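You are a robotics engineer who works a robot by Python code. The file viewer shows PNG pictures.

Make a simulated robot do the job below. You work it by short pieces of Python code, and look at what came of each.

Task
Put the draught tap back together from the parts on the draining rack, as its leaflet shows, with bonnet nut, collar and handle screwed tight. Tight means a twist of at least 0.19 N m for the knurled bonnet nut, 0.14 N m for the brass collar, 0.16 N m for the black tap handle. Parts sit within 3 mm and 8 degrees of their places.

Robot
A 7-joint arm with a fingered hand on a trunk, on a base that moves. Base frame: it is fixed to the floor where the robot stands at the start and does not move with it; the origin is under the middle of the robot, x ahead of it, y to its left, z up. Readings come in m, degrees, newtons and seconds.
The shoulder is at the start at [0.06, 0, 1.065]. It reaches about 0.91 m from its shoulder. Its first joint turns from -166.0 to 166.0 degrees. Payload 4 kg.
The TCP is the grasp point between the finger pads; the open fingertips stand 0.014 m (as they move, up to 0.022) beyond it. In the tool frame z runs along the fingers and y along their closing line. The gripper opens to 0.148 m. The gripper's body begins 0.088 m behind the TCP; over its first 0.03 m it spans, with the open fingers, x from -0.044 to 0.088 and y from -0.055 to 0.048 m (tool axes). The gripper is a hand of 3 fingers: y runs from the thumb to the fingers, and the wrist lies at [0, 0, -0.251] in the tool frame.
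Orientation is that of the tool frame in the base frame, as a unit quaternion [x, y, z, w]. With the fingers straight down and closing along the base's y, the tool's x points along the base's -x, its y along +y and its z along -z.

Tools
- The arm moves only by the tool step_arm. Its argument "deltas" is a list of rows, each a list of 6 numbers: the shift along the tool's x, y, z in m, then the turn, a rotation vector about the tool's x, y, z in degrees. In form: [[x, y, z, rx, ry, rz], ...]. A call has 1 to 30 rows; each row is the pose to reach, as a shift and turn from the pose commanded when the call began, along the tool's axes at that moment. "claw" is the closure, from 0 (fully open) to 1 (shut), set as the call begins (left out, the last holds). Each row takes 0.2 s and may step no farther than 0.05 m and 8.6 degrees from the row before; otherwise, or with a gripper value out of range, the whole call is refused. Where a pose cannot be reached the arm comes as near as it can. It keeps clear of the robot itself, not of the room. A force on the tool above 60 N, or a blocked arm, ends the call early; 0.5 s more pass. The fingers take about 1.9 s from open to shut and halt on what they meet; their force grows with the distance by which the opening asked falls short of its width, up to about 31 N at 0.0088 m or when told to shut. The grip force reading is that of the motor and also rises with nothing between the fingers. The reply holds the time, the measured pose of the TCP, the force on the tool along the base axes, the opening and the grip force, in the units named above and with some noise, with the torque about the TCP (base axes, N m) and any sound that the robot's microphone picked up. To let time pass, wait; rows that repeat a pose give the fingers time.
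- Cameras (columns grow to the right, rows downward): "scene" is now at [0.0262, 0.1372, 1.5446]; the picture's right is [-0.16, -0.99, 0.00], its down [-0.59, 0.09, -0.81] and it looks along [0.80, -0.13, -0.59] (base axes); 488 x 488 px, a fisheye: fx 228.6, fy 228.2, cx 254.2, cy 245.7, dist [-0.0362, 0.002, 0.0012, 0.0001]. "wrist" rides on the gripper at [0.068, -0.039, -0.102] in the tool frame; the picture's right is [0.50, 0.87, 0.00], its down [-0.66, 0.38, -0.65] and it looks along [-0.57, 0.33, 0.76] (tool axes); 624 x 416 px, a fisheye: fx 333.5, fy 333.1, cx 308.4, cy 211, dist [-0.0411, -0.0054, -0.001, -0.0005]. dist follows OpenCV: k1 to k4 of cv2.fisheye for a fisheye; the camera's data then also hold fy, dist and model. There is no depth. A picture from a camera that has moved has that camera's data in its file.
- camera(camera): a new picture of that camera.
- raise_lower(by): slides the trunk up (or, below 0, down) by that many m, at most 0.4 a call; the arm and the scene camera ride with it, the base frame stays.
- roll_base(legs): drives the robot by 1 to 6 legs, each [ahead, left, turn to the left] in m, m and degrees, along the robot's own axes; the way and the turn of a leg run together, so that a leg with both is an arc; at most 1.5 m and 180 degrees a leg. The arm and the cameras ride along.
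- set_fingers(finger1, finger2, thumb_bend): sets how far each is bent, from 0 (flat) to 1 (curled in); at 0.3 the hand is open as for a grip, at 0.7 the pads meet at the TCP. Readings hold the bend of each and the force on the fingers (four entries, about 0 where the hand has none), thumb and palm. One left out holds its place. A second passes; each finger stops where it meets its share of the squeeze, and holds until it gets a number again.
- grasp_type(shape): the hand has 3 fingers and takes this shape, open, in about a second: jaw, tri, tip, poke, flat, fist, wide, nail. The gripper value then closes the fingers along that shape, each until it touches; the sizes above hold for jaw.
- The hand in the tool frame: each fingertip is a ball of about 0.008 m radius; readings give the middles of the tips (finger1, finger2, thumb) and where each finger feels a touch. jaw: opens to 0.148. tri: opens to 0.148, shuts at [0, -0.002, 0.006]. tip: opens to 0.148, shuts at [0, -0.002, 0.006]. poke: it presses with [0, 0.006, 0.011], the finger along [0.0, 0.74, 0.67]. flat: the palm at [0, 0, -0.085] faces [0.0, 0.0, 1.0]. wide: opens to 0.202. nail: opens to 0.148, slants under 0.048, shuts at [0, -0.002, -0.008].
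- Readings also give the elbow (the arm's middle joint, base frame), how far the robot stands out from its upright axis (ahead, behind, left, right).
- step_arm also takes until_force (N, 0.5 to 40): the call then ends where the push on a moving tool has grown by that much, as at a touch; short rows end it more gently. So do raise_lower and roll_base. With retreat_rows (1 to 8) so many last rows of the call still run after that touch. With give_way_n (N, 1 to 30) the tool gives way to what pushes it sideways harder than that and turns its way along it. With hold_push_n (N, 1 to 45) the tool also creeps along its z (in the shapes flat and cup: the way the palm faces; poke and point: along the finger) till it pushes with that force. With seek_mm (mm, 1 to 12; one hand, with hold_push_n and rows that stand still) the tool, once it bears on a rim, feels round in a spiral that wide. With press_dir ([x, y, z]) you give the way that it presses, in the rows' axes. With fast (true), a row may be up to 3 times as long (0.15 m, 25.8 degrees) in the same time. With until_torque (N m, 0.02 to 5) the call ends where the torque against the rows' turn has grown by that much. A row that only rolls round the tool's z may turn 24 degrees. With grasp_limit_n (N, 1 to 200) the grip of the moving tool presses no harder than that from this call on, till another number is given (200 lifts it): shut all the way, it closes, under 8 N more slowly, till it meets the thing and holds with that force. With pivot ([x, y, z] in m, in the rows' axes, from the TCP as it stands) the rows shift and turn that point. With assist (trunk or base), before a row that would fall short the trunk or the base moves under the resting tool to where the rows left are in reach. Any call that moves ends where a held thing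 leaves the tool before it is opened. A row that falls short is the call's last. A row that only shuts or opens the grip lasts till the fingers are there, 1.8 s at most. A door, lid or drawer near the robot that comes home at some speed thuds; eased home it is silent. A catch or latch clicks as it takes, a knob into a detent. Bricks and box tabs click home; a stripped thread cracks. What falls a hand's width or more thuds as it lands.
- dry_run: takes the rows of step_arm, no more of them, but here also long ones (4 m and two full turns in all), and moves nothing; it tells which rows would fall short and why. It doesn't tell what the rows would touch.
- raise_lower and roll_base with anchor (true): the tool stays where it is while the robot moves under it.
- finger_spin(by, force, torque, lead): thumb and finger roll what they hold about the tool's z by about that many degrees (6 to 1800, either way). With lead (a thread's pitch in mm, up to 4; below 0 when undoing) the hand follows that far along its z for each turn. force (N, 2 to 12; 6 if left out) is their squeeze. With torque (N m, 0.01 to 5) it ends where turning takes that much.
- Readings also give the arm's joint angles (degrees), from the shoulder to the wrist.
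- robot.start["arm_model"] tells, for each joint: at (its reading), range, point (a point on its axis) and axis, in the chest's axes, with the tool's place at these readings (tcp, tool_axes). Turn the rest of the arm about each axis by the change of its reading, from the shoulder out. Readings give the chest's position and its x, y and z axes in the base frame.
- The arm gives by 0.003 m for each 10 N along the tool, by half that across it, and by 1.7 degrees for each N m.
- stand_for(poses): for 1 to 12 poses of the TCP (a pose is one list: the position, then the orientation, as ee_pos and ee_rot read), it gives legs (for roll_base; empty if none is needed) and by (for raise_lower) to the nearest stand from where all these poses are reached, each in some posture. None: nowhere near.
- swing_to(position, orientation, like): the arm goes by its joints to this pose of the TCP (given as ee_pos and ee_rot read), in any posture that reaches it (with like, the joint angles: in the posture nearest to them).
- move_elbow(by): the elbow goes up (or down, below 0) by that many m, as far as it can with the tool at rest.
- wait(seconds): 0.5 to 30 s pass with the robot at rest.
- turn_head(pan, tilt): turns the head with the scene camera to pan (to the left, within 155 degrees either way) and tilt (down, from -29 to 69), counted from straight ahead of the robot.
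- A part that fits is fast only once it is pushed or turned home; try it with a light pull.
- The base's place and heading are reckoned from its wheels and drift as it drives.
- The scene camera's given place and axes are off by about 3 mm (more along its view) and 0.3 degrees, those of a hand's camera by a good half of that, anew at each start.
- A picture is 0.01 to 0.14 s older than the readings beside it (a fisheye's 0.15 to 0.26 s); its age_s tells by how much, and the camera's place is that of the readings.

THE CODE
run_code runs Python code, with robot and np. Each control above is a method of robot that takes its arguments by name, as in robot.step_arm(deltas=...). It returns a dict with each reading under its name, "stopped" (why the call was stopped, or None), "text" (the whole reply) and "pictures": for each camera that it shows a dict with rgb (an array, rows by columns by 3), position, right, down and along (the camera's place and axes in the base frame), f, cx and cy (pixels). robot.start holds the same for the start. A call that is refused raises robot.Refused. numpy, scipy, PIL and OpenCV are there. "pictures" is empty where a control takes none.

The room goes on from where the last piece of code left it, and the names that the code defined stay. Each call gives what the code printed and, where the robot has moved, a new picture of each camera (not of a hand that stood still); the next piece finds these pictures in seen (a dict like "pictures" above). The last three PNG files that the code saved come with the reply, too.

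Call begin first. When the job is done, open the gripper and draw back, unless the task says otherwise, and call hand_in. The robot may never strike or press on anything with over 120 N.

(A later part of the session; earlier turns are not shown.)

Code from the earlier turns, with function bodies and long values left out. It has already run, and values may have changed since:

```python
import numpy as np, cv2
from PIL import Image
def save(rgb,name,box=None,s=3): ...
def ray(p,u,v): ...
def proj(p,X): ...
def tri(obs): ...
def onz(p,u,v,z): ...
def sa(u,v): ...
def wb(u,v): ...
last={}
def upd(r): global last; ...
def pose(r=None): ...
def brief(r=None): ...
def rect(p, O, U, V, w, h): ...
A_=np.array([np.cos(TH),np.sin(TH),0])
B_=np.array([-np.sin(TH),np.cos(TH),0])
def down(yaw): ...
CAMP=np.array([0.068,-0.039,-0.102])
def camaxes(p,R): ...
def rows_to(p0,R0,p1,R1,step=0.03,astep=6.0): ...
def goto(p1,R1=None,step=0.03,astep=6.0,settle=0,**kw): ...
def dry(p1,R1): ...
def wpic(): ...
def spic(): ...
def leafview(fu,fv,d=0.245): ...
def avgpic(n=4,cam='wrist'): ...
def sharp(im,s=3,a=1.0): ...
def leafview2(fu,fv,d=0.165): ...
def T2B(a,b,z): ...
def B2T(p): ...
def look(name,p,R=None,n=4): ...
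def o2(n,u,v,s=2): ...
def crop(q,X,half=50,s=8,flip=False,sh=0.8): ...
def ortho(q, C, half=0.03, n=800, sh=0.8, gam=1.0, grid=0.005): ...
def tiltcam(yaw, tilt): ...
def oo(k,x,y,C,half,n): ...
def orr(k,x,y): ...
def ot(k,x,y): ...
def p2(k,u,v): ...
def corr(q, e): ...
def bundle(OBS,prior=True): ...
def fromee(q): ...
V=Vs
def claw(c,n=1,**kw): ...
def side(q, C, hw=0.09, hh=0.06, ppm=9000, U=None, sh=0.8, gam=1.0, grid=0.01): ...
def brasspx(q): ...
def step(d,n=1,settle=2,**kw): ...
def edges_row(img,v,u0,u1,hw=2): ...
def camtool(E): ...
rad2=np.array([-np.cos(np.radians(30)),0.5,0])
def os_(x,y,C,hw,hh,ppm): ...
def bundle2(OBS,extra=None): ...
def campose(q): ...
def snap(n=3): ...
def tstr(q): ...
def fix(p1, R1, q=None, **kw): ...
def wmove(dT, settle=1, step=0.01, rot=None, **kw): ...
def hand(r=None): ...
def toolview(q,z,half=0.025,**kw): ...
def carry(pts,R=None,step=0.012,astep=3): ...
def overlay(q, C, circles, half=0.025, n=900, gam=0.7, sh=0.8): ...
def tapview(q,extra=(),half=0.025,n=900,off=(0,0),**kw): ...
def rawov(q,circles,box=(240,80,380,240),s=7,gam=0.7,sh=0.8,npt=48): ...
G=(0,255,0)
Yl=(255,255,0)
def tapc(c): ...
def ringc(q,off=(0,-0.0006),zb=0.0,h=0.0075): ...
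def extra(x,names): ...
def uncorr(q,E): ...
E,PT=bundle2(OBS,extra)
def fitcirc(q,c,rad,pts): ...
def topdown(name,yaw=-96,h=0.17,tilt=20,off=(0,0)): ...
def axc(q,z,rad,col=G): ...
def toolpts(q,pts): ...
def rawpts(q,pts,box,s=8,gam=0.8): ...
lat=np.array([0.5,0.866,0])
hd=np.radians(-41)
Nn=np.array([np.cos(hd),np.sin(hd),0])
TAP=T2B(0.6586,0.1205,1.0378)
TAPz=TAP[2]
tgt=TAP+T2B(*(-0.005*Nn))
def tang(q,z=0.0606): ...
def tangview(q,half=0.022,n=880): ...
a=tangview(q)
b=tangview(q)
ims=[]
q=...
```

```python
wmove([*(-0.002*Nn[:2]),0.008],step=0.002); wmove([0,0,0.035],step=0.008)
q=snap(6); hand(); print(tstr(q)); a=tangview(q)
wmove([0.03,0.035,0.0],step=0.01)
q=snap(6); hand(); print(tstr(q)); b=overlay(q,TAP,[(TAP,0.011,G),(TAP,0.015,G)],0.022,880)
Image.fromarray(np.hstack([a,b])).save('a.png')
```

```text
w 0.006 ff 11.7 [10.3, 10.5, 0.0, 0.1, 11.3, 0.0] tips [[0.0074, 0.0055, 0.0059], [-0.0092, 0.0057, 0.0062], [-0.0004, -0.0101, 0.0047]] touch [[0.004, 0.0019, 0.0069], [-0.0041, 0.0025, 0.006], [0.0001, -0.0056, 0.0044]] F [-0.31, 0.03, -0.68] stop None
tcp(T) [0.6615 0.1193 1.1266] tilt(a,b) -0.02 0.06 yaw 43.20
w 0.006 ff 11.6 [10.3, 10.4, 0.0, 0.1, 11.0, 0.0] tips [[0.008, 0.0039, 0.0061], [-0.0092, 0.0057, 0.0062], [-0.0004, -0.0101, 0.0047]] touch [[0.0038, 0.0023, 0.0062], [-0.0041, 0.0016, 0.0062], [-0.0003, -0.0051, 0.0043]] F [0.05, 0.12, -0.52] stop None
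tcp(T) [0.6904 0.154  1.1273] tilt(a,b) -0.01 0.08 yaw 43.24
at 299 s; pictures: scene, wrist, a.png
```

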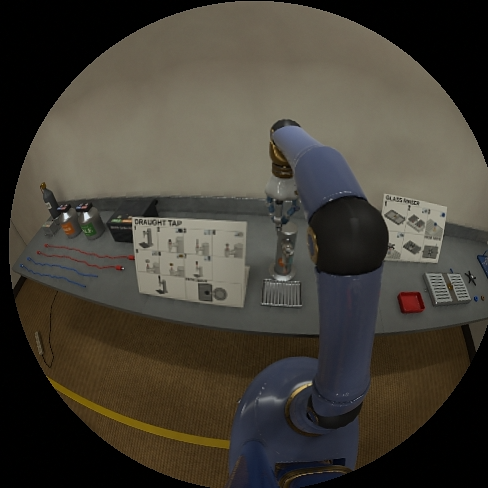

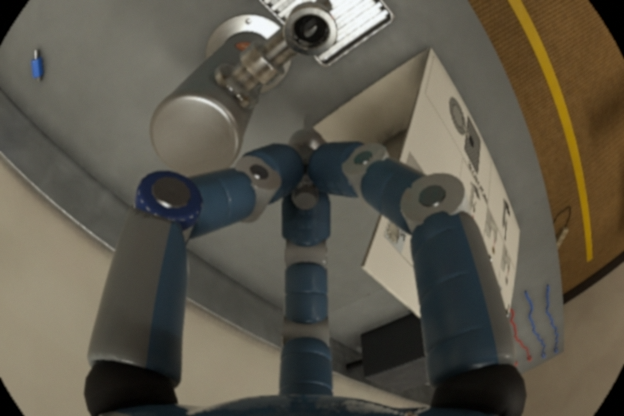

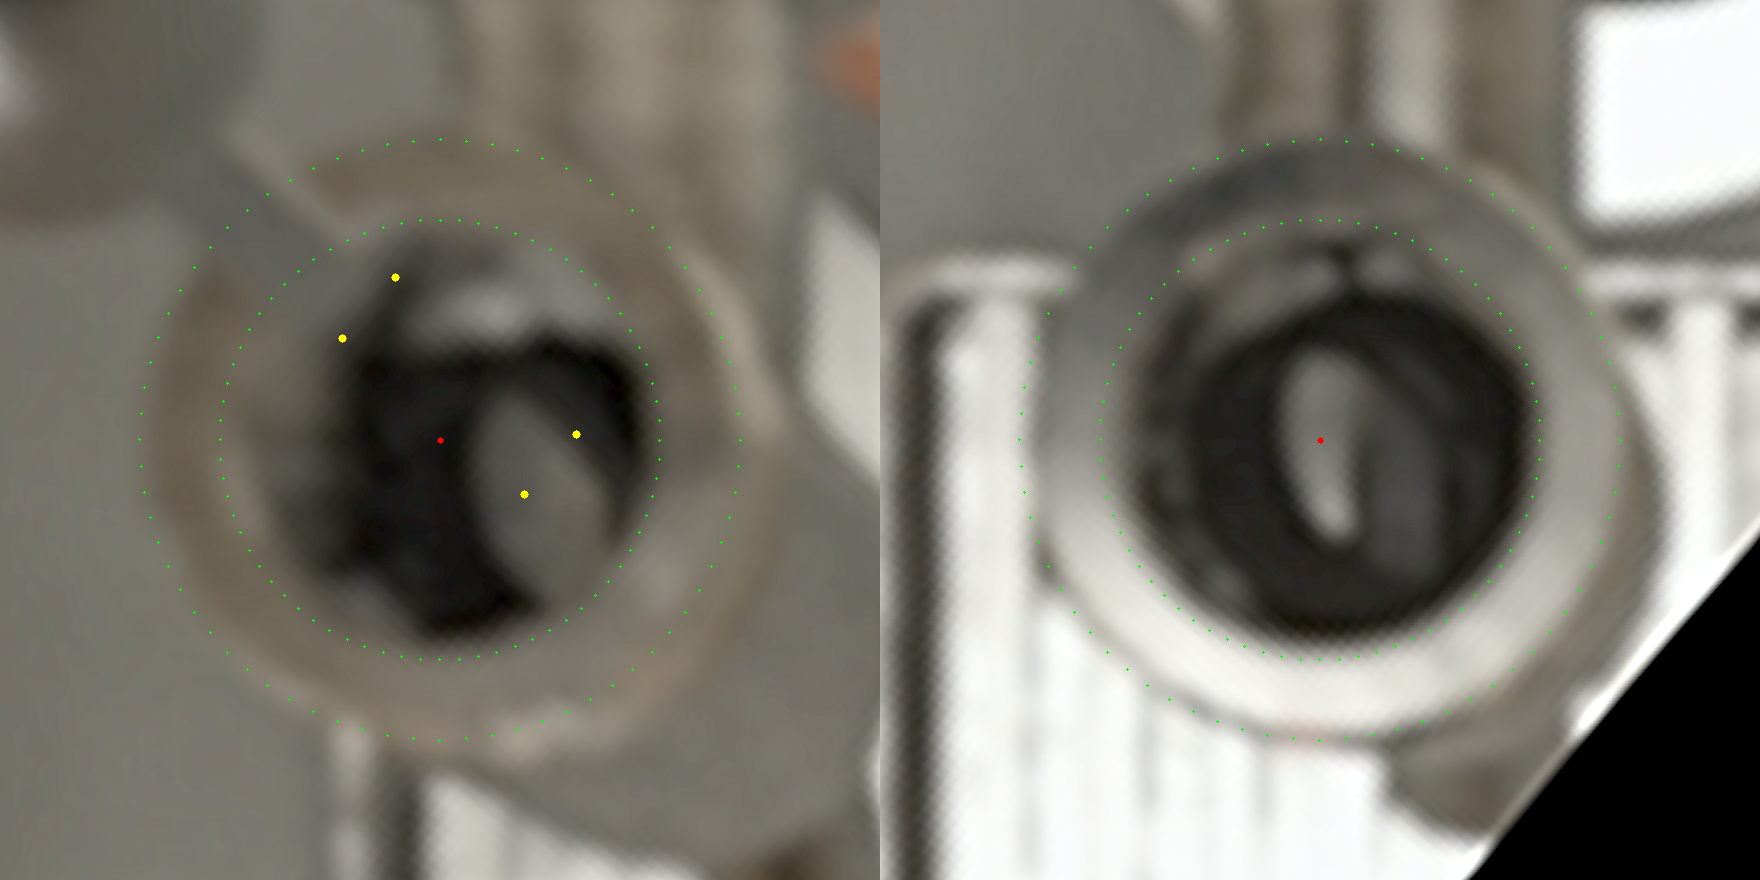

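```python
hd=np.radians(-52); Nn=np.array([np.cos(hd),np.sin(hd),0])
tgt=TAP+T2B(*(0.0025*Nn))
ok=carry([np.r_[tgt[:2],1.125]],down(-58),step=0.012,astep=5); hand()
fix(np.r_[tgt[:2],1.12],down(-58))
q=snap(8); print(tstr(q), B2T(tgt)); a=tangview(q)
wmove([0,0,-0.018],step=0.004,until_force=2.5); hand()
q=snap(6); print(tstr(q)); b=tangview(q)
Image.fromarray(np.hstack([a,b])).save('a.png')
```

```text
w 0.006 ff 12.0 [10.4, 10.5, 0.0, 0.1, 11.2, 0.1] tips [[0.008, 0.0039, 0.0061], [-0.0092, 0.0057, 0.0062], [-0.0004, -0.0101, 0.0047]] touch [[0.0037, 0.0019, 0.0055], [-0.0035, 0.001, 0.0058], [0.0003, -0.0055, 0.005]] F [-0.2, 0.2, -0.2] stop None
tcp(T) [0.6595 0.1175 1.1187] tilt(a,b) 0.15 0.02 yaw -58.36 [0.6601 0.1185 1.0378]
w 0.006 ff 11.6 [10.4, 10.7, 0.0, 0.0, 10.8, 0.0] tips [[0.0083, 0.0046, 0.0064], [-0.0092, 0.0057, 0.0062], [-0.0004, -0.0101, 0.0047]] touch [[0.0043, 0.0019, 0.0062], [-0.0042, 0.0027, 0.0059], [-0.0004, -0.0053, 0.0051]] F [0.6, -0.9, -1.3] stop None
tcp(T) [0.6591 0.118  1.1028] tilt(a,b) 0.31 -0.10 yaw -58.44
at 307 s; pictures: scene, wrist, a.png
```

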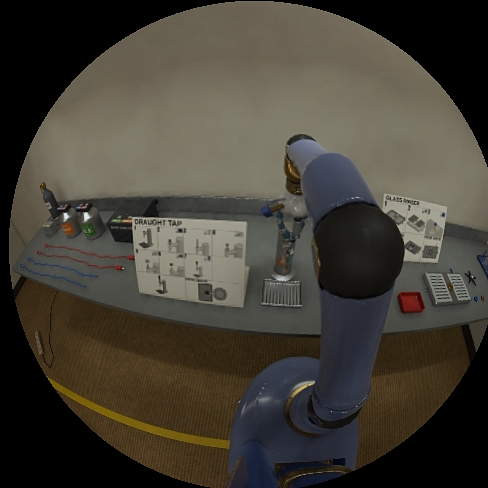

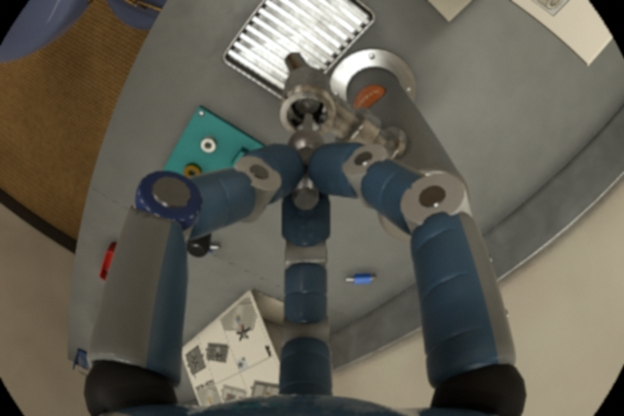

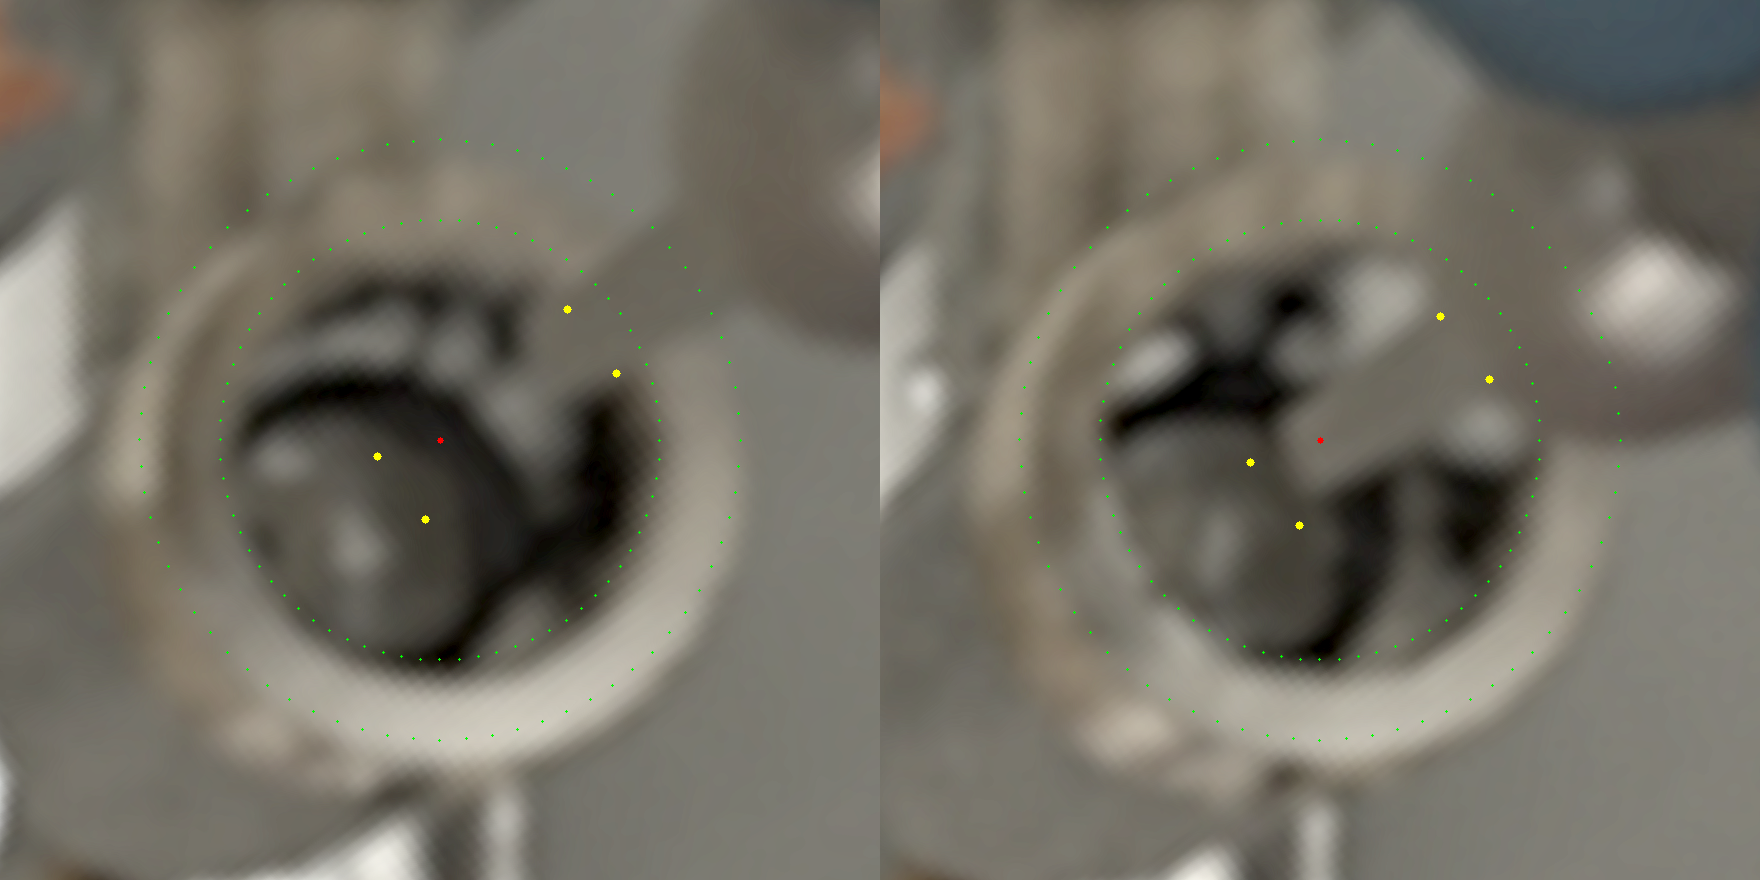

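```python
def fz(sec=0.8):
    r=upd(robot.wait(seconds=sec)); f=np.array(r['mean force']); return np.round(B2T(f),2)
print(fz())
wmove([0,0,-0.012],step=0.002,until_force=2.5); brief()
for k in range(7):
    r=wmove([0,0,-0.002],step=0.0007,until_force=2.5); f=fz(); print(last['ee_pos'][2],f,r['stopped'])
    if f[2]>1.5: break
q=snap(6); hand(); print(tstr(q)); Image.fromarray(tangview(q)).save('a.png')
```

```text
[ 0.1   0.16 -0.33]
t 309.7 pos [0.5562, 0.3763, 1.0908] rot [0.488, 0.873, 0.001, 0.001] F [-0.1, 0.7, -0.9] T [-0.02, 0.01, -0.04] w 0.006 ff 11.7 stop None
1.0891 [ 0.14  0.07 -0.69] None
1.0877 [ 0.25  0.02 -0.43] None
1.0852 [0.2  0.18 0.94] stopped in row 4: the force on the tool changed by as much as was asked; the commanded pose now lies on the row's line, as far along as the tool got
1.0848 [0.15 0.37 3.05] None
w 0.0061 ff 11.8 [11.2, 10.9, 0.0, 0.0, 11.0, 0.1] tips [[0.0077, 0.0045, 0.0052], [-0.0092, 0.0057, 0.0062], [-0.0004, -0.0101, 0.0047]] touch [[0.0041, 0.0024, 0.005], [-0.0039, 0.0014, 0.0057], [0.0001, -0.0045, 0.0047]] F [-0.24, 0.32, 2.49] stop None
tcp(T) [0.661  0.1187 1.0863] tilt(a,b) 0.29 -0.02 yaw -58.34
at 318 s; pictures: scene, wrist, a.png
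```

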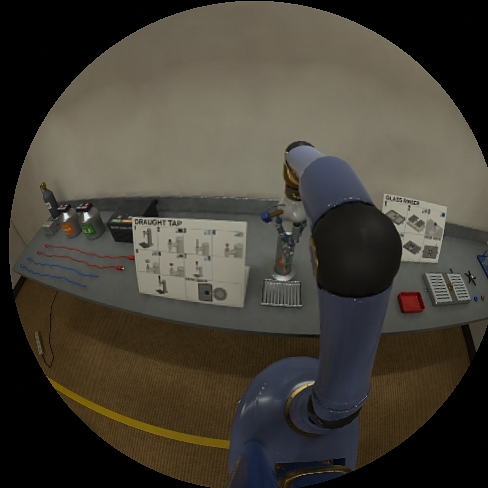

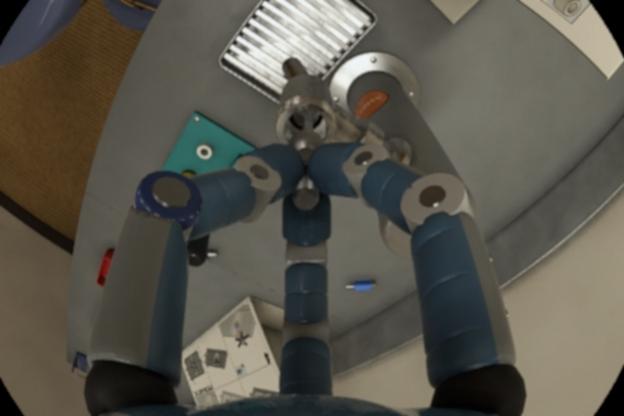

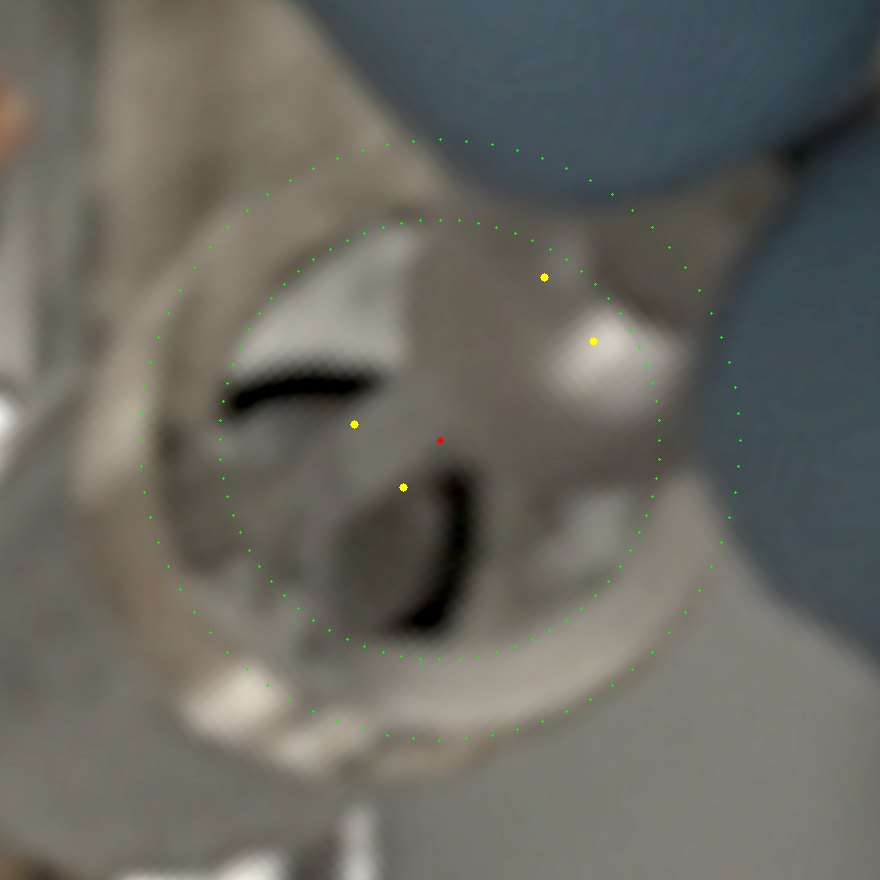

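```python
for k in range(3):
    r=wmove([*(-0.001*Nn[:2]),-0.0007],step=0.0004,until_force=3); f=fz(); print(last['ee_pos'][2],f,r['stopped'])
    if f[2]>5: break
q=snap(6); hand(); print(tstr(q)); Image.fromarray(tangview(q)).save('a.png')
```

```text
1.0845 [-0.26  0.26  5.74] None
w 0.0062 ff 12.1 [11.4, 11.6, 0.0, 0.0, 12.0, 0.1] tips [[0.0077, 0.0045, 0.0052], [-0.0091, 0.0048, 0.0046], [-0.0004, -0.0101, 0.0047]] touch [[0.0036, 0.0021, 0.004], [-0.0046, 0.0021, 0.0055], [-0.0003, -0.0053, 0.0055]] F [-0.45, 0.1, 5.38] stop None
tcp(T) [0.6608 0.1188 1.0844] tilt(a,b) 0.28 -0.07 yaw -58.38
at 320 s; pictures: scene, wrist, a.png
```

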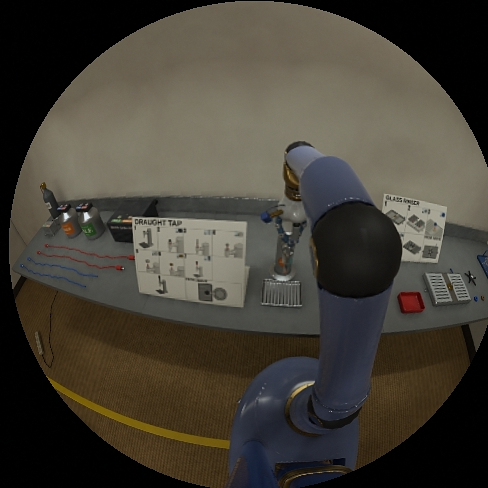

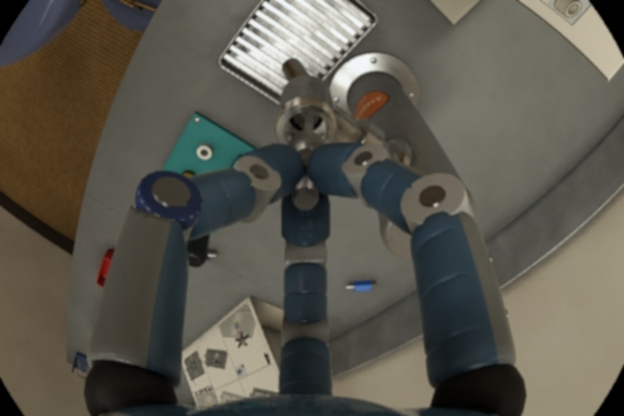

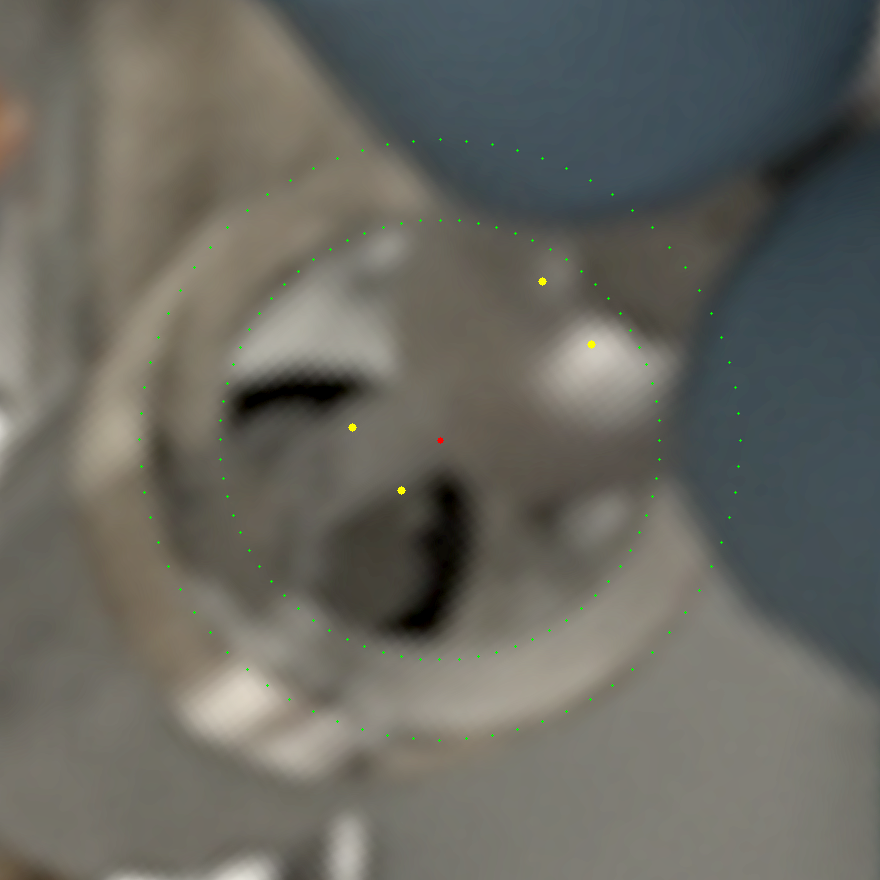

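```python
r=wmove([*(-0.0015*Nn[:2]),0.0006],step=0.0004); f=fz(); print(last['ee_pos'],f,r['stopped'])
for k in range(2):
    if f[2]<1.5: break
    r=wmove([*(-0.001*Nn[:2]),0],step=0.0004); f=fz(); print(last['ee_pos'],f,r['stopped'])
q=snap(6); hand(); print(tstr(q)); Image.fromarray(tangview(q)).save('a.png')
```

```text
[0.5534, 0.3784, 1.0867] [ 0.17 -0.2   3.1 ] None
[0.5529, 0.3788, 1.0866] [-0.   -0.33  3.35] None
[0.5518, 0.3798, 1.0856] [-0.02 -0.34  2.97] None
w 0.0062 ff 12.4 [11.2, 12.2, 0.1, 0.1, 11.4, 0.1] tips [[0.0077, 0.0045, 0.0052], [-0.0091, 0.0048, 0.0046], [-0.0004, -0.0101, 0.0047]] touch [[0.0039, 0.0022, 0.005], [-0.0042, 0.0018, 0.0054], [0.0001, -0.0053, 0.0052]] F [0.18, 0.06, 2.8] stop None
tcp(T) [0.6577 0.1232 1.084 ] tilt(a,b) 0.24 -0.04 yaw -58.38
at 326 s; pictures: scene, wrist, a.png
```

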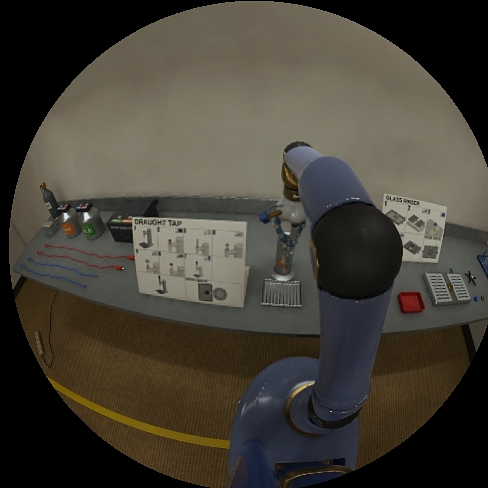

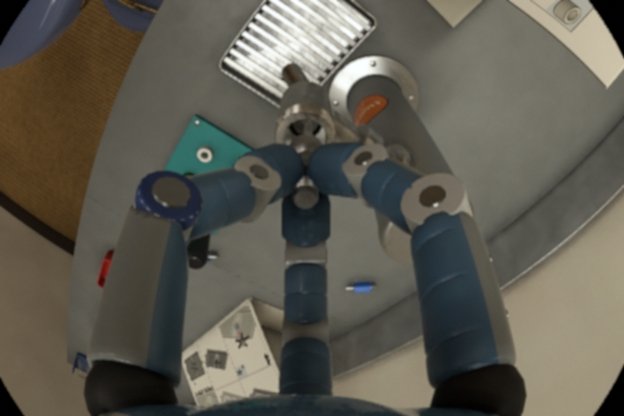

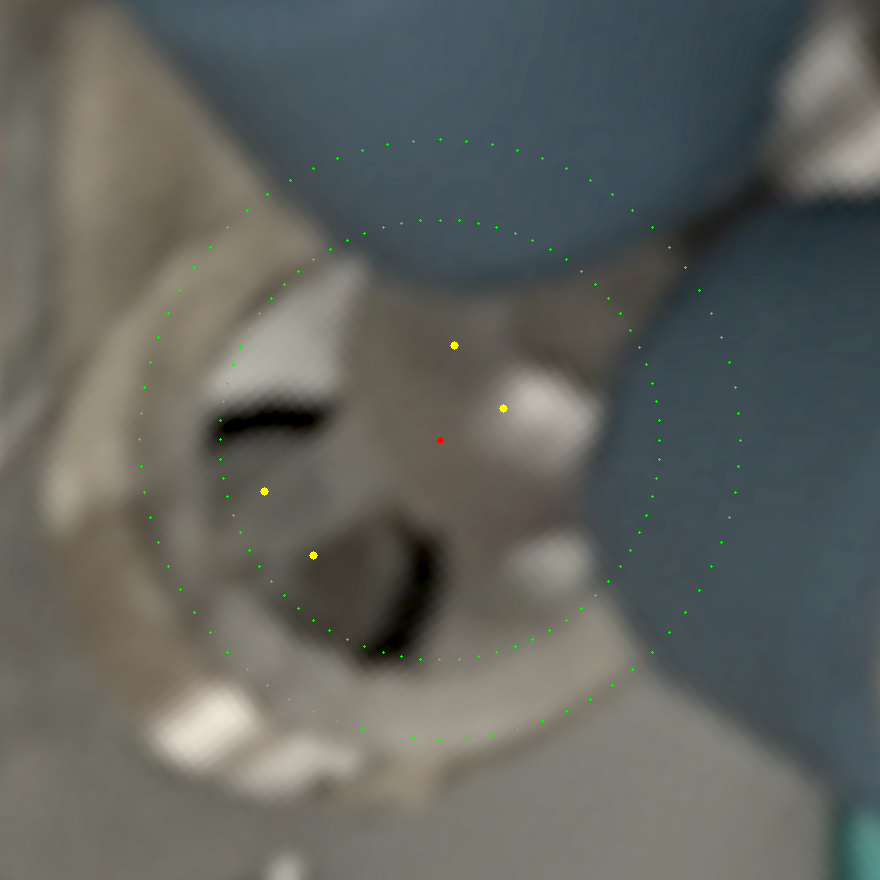

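```python
wmove([*(0.0035*Nn[:2]),0],step=0.0007); print(fz())
wmove([*(-0.001*Nn[:2]),0.006],step=0.001); wmove([0,0,0.035],step=0.008)
q=snap(6); hand(); print(tstr(q))
Image.fromarray(rawpts(q,tang(q)[:2],(270,95,345,215),s=8)).save('b.png')
def topview(yaw,tilt=12,h=0.2,off=(0,0),n=8):
    Rv=tiltcam(yaw,tilt); cam=TAP+T2B(off[0],off[1],h)
    p=cam-Rv.apply(CAMP); print('tang at',B2T(p+Rv.apply([0,0,0.061])))
    carry([p],Rv,step=0.012,astep=3); return snap(n)
qa=topview(-96,14,0.195)
Image.fromarray(overlay(qa,TAP,[(TAP,0.011,G)],0.016,900,gam=1.0)).save('a.png')
```

```text
[-0.33  0.32  3.53]
w 0.0057 ff 11.6 [10.4, 10.3, 0.0, 0.0, 10.7, 0.1] tips [[0.0076, 0.0055, 0.0062], [-0.0089, 0.0049, 0.0055], [-0.0004, -0.0101, 0.0047]] touch [[0.004, 0.003, 0.0062], [-0.0042, 0.0012, 0.0058], [-0.0001, -0.0044, 0.0047]] F [-0.08, -0.05, -0.38] stop None
tcp(T) [0.6588 0.1204 1.1264] tilt(a,b) 0.24 -0.03 yaw -58.35
tang at [0.6583 0.0839 1.0557]
at 336 s; pictures: scene, wrist, b.png, a.png
```

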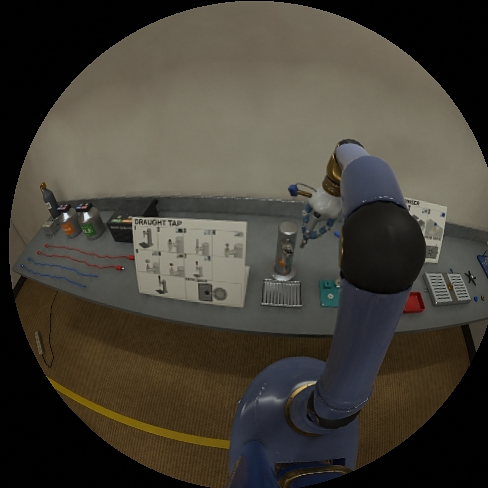

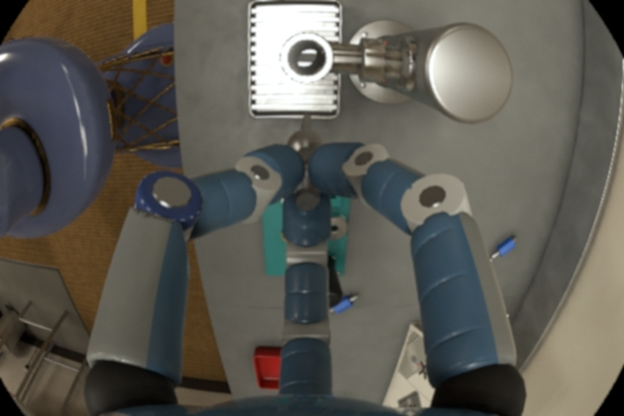

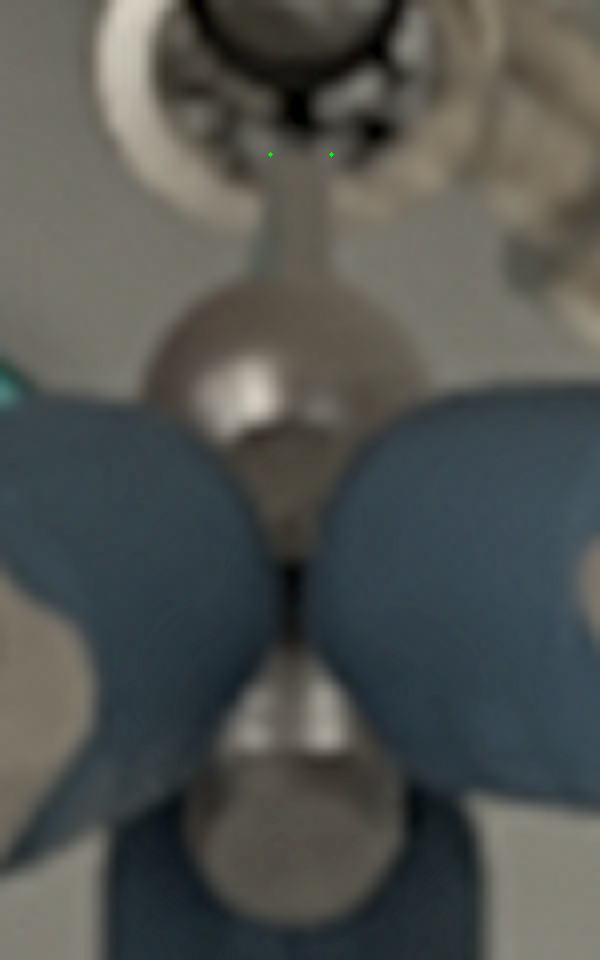

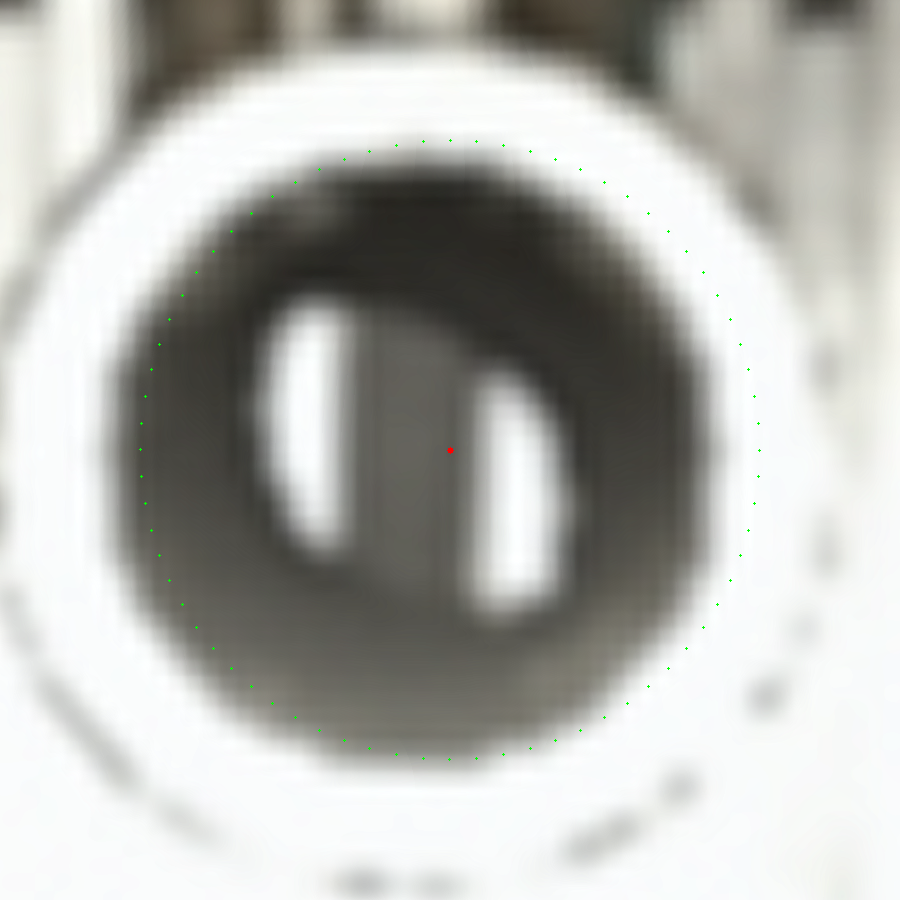

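```python
hd=np.radians(-45); Nn=np.array([np.cos(hd),np.sin(hd),0])
TAP=T2B(0.6582,0.1210,1.0378)
tgt=TAP+T2B(*(-0.001*Nn))
carry([T2B(0.658,0.10,1.135)],down(-90),astep=3)
ok=carry([np.r_[tgt[:2],1.13]],down(39),step=0.012,astep=5); hand()
fix(np.r_[tgt[:2],1.125],down(39))
def rimraw(q,off=(0,0),box=(270,60,345,150),s=10,z=None):
    # rim circles as they would lie if the tap were on the tool's axis (plus off)
    c=axc(q,TAPz if z is None else z,0)[0]+T2B(off[0],off[1],0)
    im=rawov(q,[(c,0.0108,G),(c,0.015,G)],box,s)
    for X in tang(q)[:2]:
        u,v=proj(q,X); cv2.circle(im,(int(round((u-box[0]+.5)*s-.5)),int(round((v-box[1]+.5)*s-.5))),2,Yl,-1)
    return im
q=snap(8); print(tstr(q), B2T(tgt)); a=rimraw(q)
wmove([0,0,-0.018],step=0.004,until_force=2.5); hand()
q=snap(8); print(tstr(q)); b=rimraw(q)
Image.fromarray(np.hstack([a,b])).save('a.png')
```

```text
w 0.0061 ff 11.6 [11.1, 11.1, 0.0, 0.0, 10.6, 0.0] tips [[0.0076, 0.0055, 0.0062], [-0.0089, 0.0049, 0.0055], [-0.0004, -0.0101, 0.0047]] touch [[0.0036, 0.003, 0.0056], [-0.0035, 0.0029, 0.0055], [0.0, -0.0036, 0.0056]] F [-0.2, -0.2, -1.1] stop None
tcp(T) [0.6565 0.1223 1.1259] tilt(a,b) -0.11 0.02 yaw 39.15 [0.6575 0.1217 1.0378]
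w 0.0052 ff 11.6 [10.9, 10.9, 0.0, 0.0, 10.6, 0.0] tips [[0.0078, 0.0054, 0.0057], [-0.0089, 0.0049, 0.0055], [0.0005, -0.0105, 0.0061]] touch [[0.0043, 0.0018, 0.0055], [-0.0038, 0.0024, 0.0059], [-0.0004, -0.0051, 0.0066]] F [-0.8, 0.1, 0.3] stop None
tcp(T) [0.6563 0.1237 1.1085] tilt(a,b) -0.26 0.04 yaw 39.12
at 347 s; pictures: scene, wrist, a.png
```

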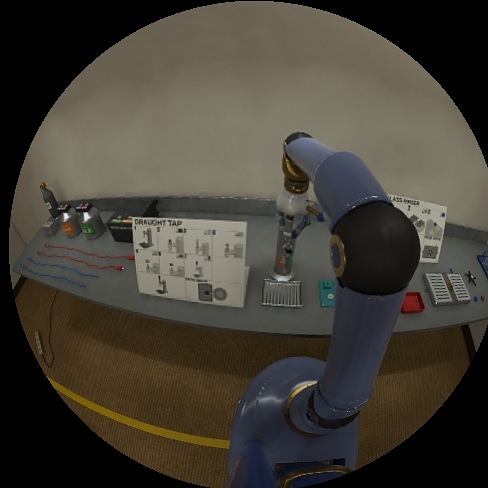

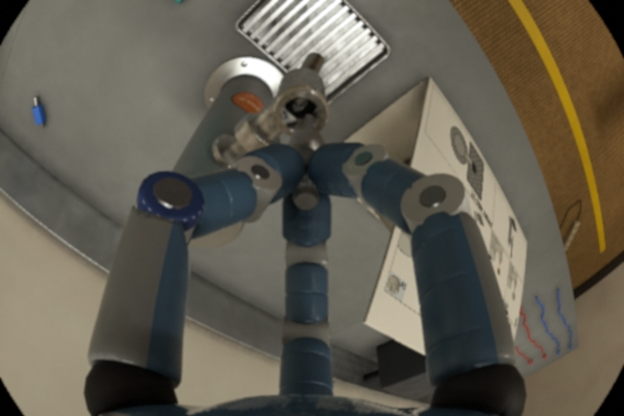

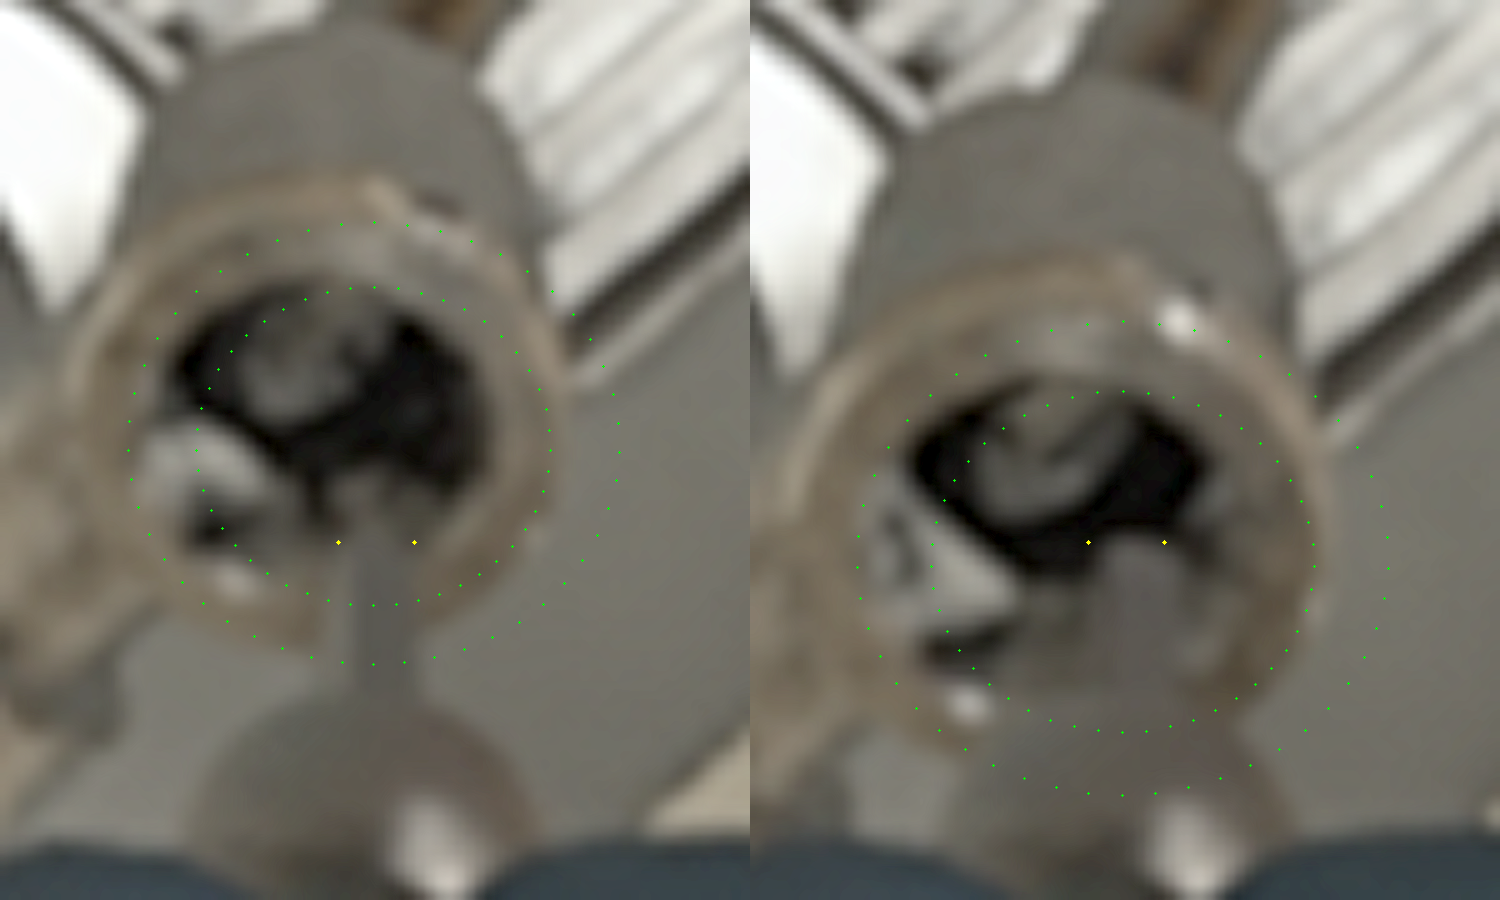

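```python
Tt=np.array([np.cos(np.radians(45)),np.sin(np.radians(45)),0])
wmove([*(0.003*Nn-0.0008*Tt)[:2],-0.008],step=0.002,until_force=2.5)
q=snap(8); print(tstr(q)); a=rimraw(q)
Image.fromarray(a).save('a.png')
```

```text
tcp(T) [0.6577 0.1212 1.0997] tilt(a,b) -0.25 0.12 yaw 39.29
at 349 s; pictures: scene, wrist, a.png
```

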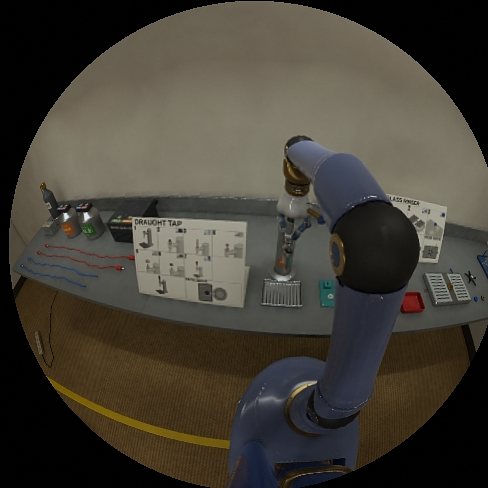

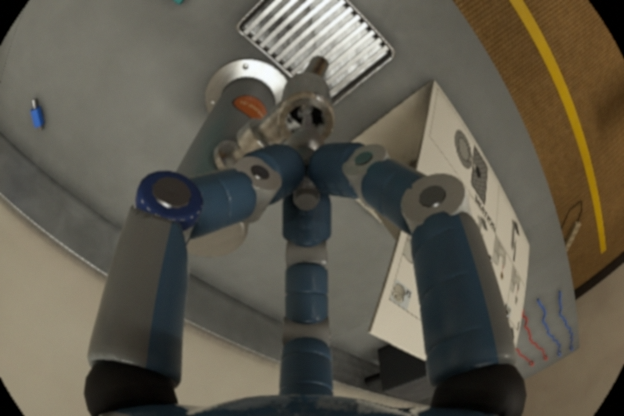

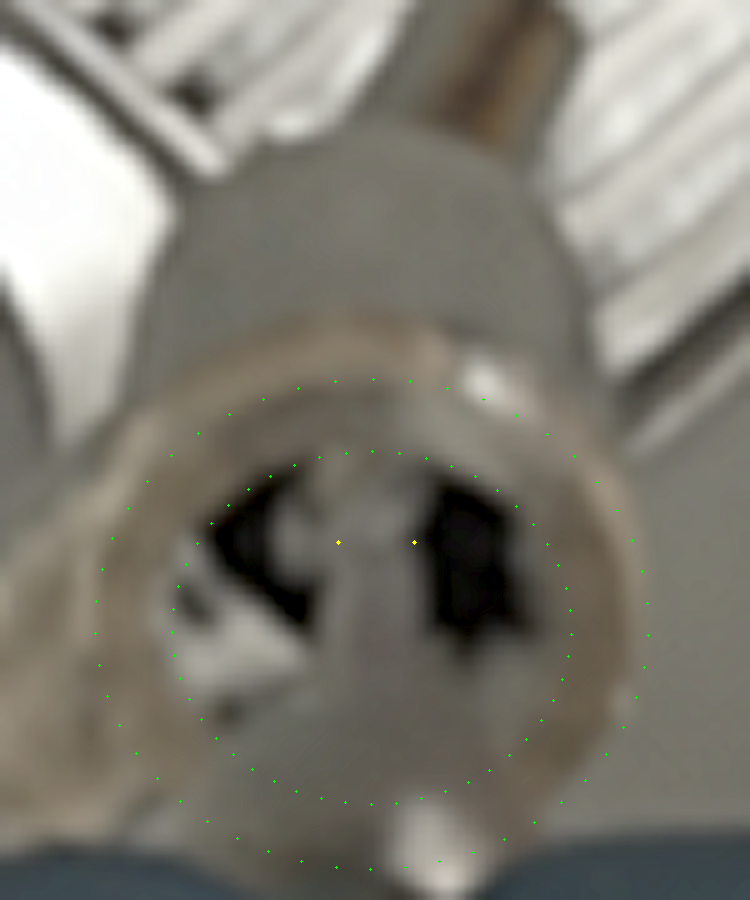

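```python
wmove([*(-0.0004*Nn[:2]),-0.012],step=0.002,until_force=2.5); print(last['ee_pos'][2],fz(),last['stopped'])
for k in range(8):
    r=wmove([0,0,-0.002],step=0.0007,until_force=2.5); f=fz(0.6); print(last['ee_pos'][2],f,r['stopped'])
    if f[2]>1.2: break
q=snap(6); hand(); print(tstr(q)); Image.fromarray(rimraw(q,box=(265,80,350,215),s=7)).save('a.png')
```

```text
1.0885 [ 0.18 -0.34 -0.64] None
1.0845 [ 0.23  0.08 -0.49] None
1.0831 [ 0.22 -0.29 -0.31] None
1.0807 [-0.02  0.18 -0.62] None
1.0776 [-0.01  0.04 -0.72] None
1.0763 [-0.03 -0.09 -0.82] None
1.0756 [ 0.14  0.11 -0.75] None
1.0734 [ 0.16 -0.09 -1.16] None
1.0703 [-0.07 -0.09 -0.92] None
w 0.006 ff 11.8 [10.8, 11.1, 0.0, 0.0, 11.0, 0.0] tips [[0.0078, 0.0045, 0.0066], [-0.0101, 0.0043, 0.0052], [-0.0005, -0.0099, 0.0048]] touch [[0.0037, 0.003, 0.0054], [-0.0039, 0.002, 0.0047], [0.0005, -0.0046, 0.0046]] F [-0.08, 0.28, -0.8] stop None
tcp(T) [0.6589 0.1214 1.0721] tilt(a,b) -0.30 -0.01 yaw 39.23
at 368 s; pictures: scene, wrist, a.png
```

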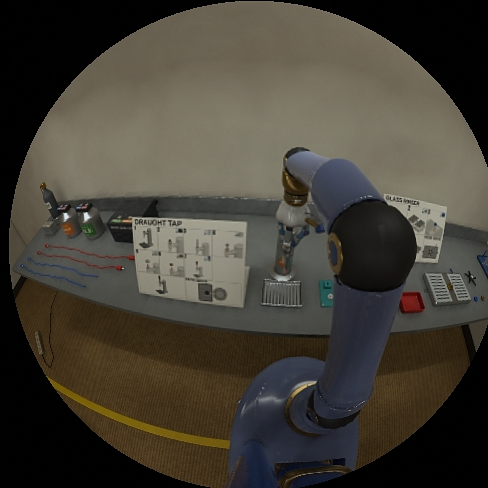

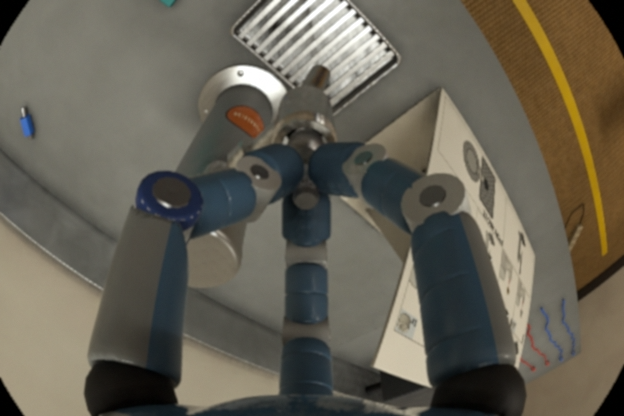

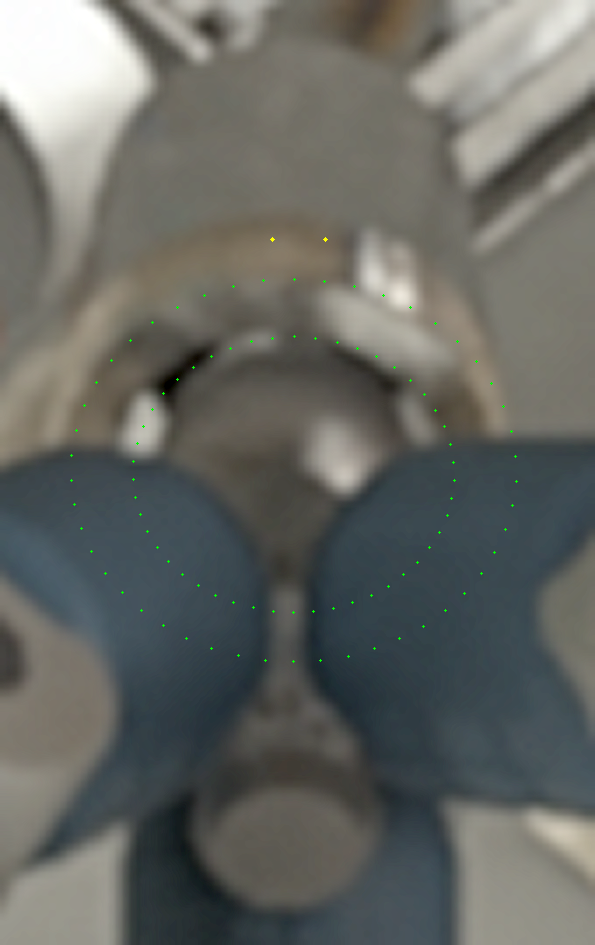

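```python
def roll(deg,astep=5,dz=0.0,settle=1,**kw):
    # deg>0: clockwise seen from above (about the tool's +z)
    n=int(max(1,np.ceil(abs(deg)/astep)))
    rows=[[0,0,float(dz*(i+1)/n),0,0,float(deg*(i+1)/n)] for i in range(n)]; rows+=[rows[-1]]*settle
    return upd(robot.step_arm(deltas=rows,**kw))
for k in range(3):
    r=roll(45,astep=4,until_torque=0.09); print(r['stopped'],r['ft_torque'],fz(0.6),B2T(last['ee_pos']))
    if r['stopped']: break
q=snap(6); hand(); print(tstr(q)); Image.fromarray(rimraw(q,box=(265,80,350,215),s=7)).save('a.png')
```

```text
None [-0.02, 0.01, 0.01] [-0.03  0.12 -0.57] [0.6591 0.1202 1.0726]
None [-0.02, 0.02, 0.01] [ 0.04 -0.25 -0.51] [0.659  0.1206 1.0729]
None [0.02, -0.01, 0.01] [ 0.    0.35 -0.52] [0.6588 0.1203 1.0702]
w 0.0059 ff 12.2 [10.5, 11.1, 0.1, 0.0, 10.6, 0.0] tips [[0.0075, 0.0054, 0.0049], [-0.0101, 0.0043, 0.0052], [-0.0005, -0.0099, 0.0048]] touch [[0.0045, 0.0019, 0.0045], [-0.0042, 0.0025, 0.006], [0.0003, -0.0053, 0.0057]] F [0.11, 0.33, -0.46] stop None
tcp(T) [0.6571 0.1201 1.0716] tilt(a,b) -0.20 0.15 yaw -95.88
at 379 s; pictures: scene, wrist, a.png
```

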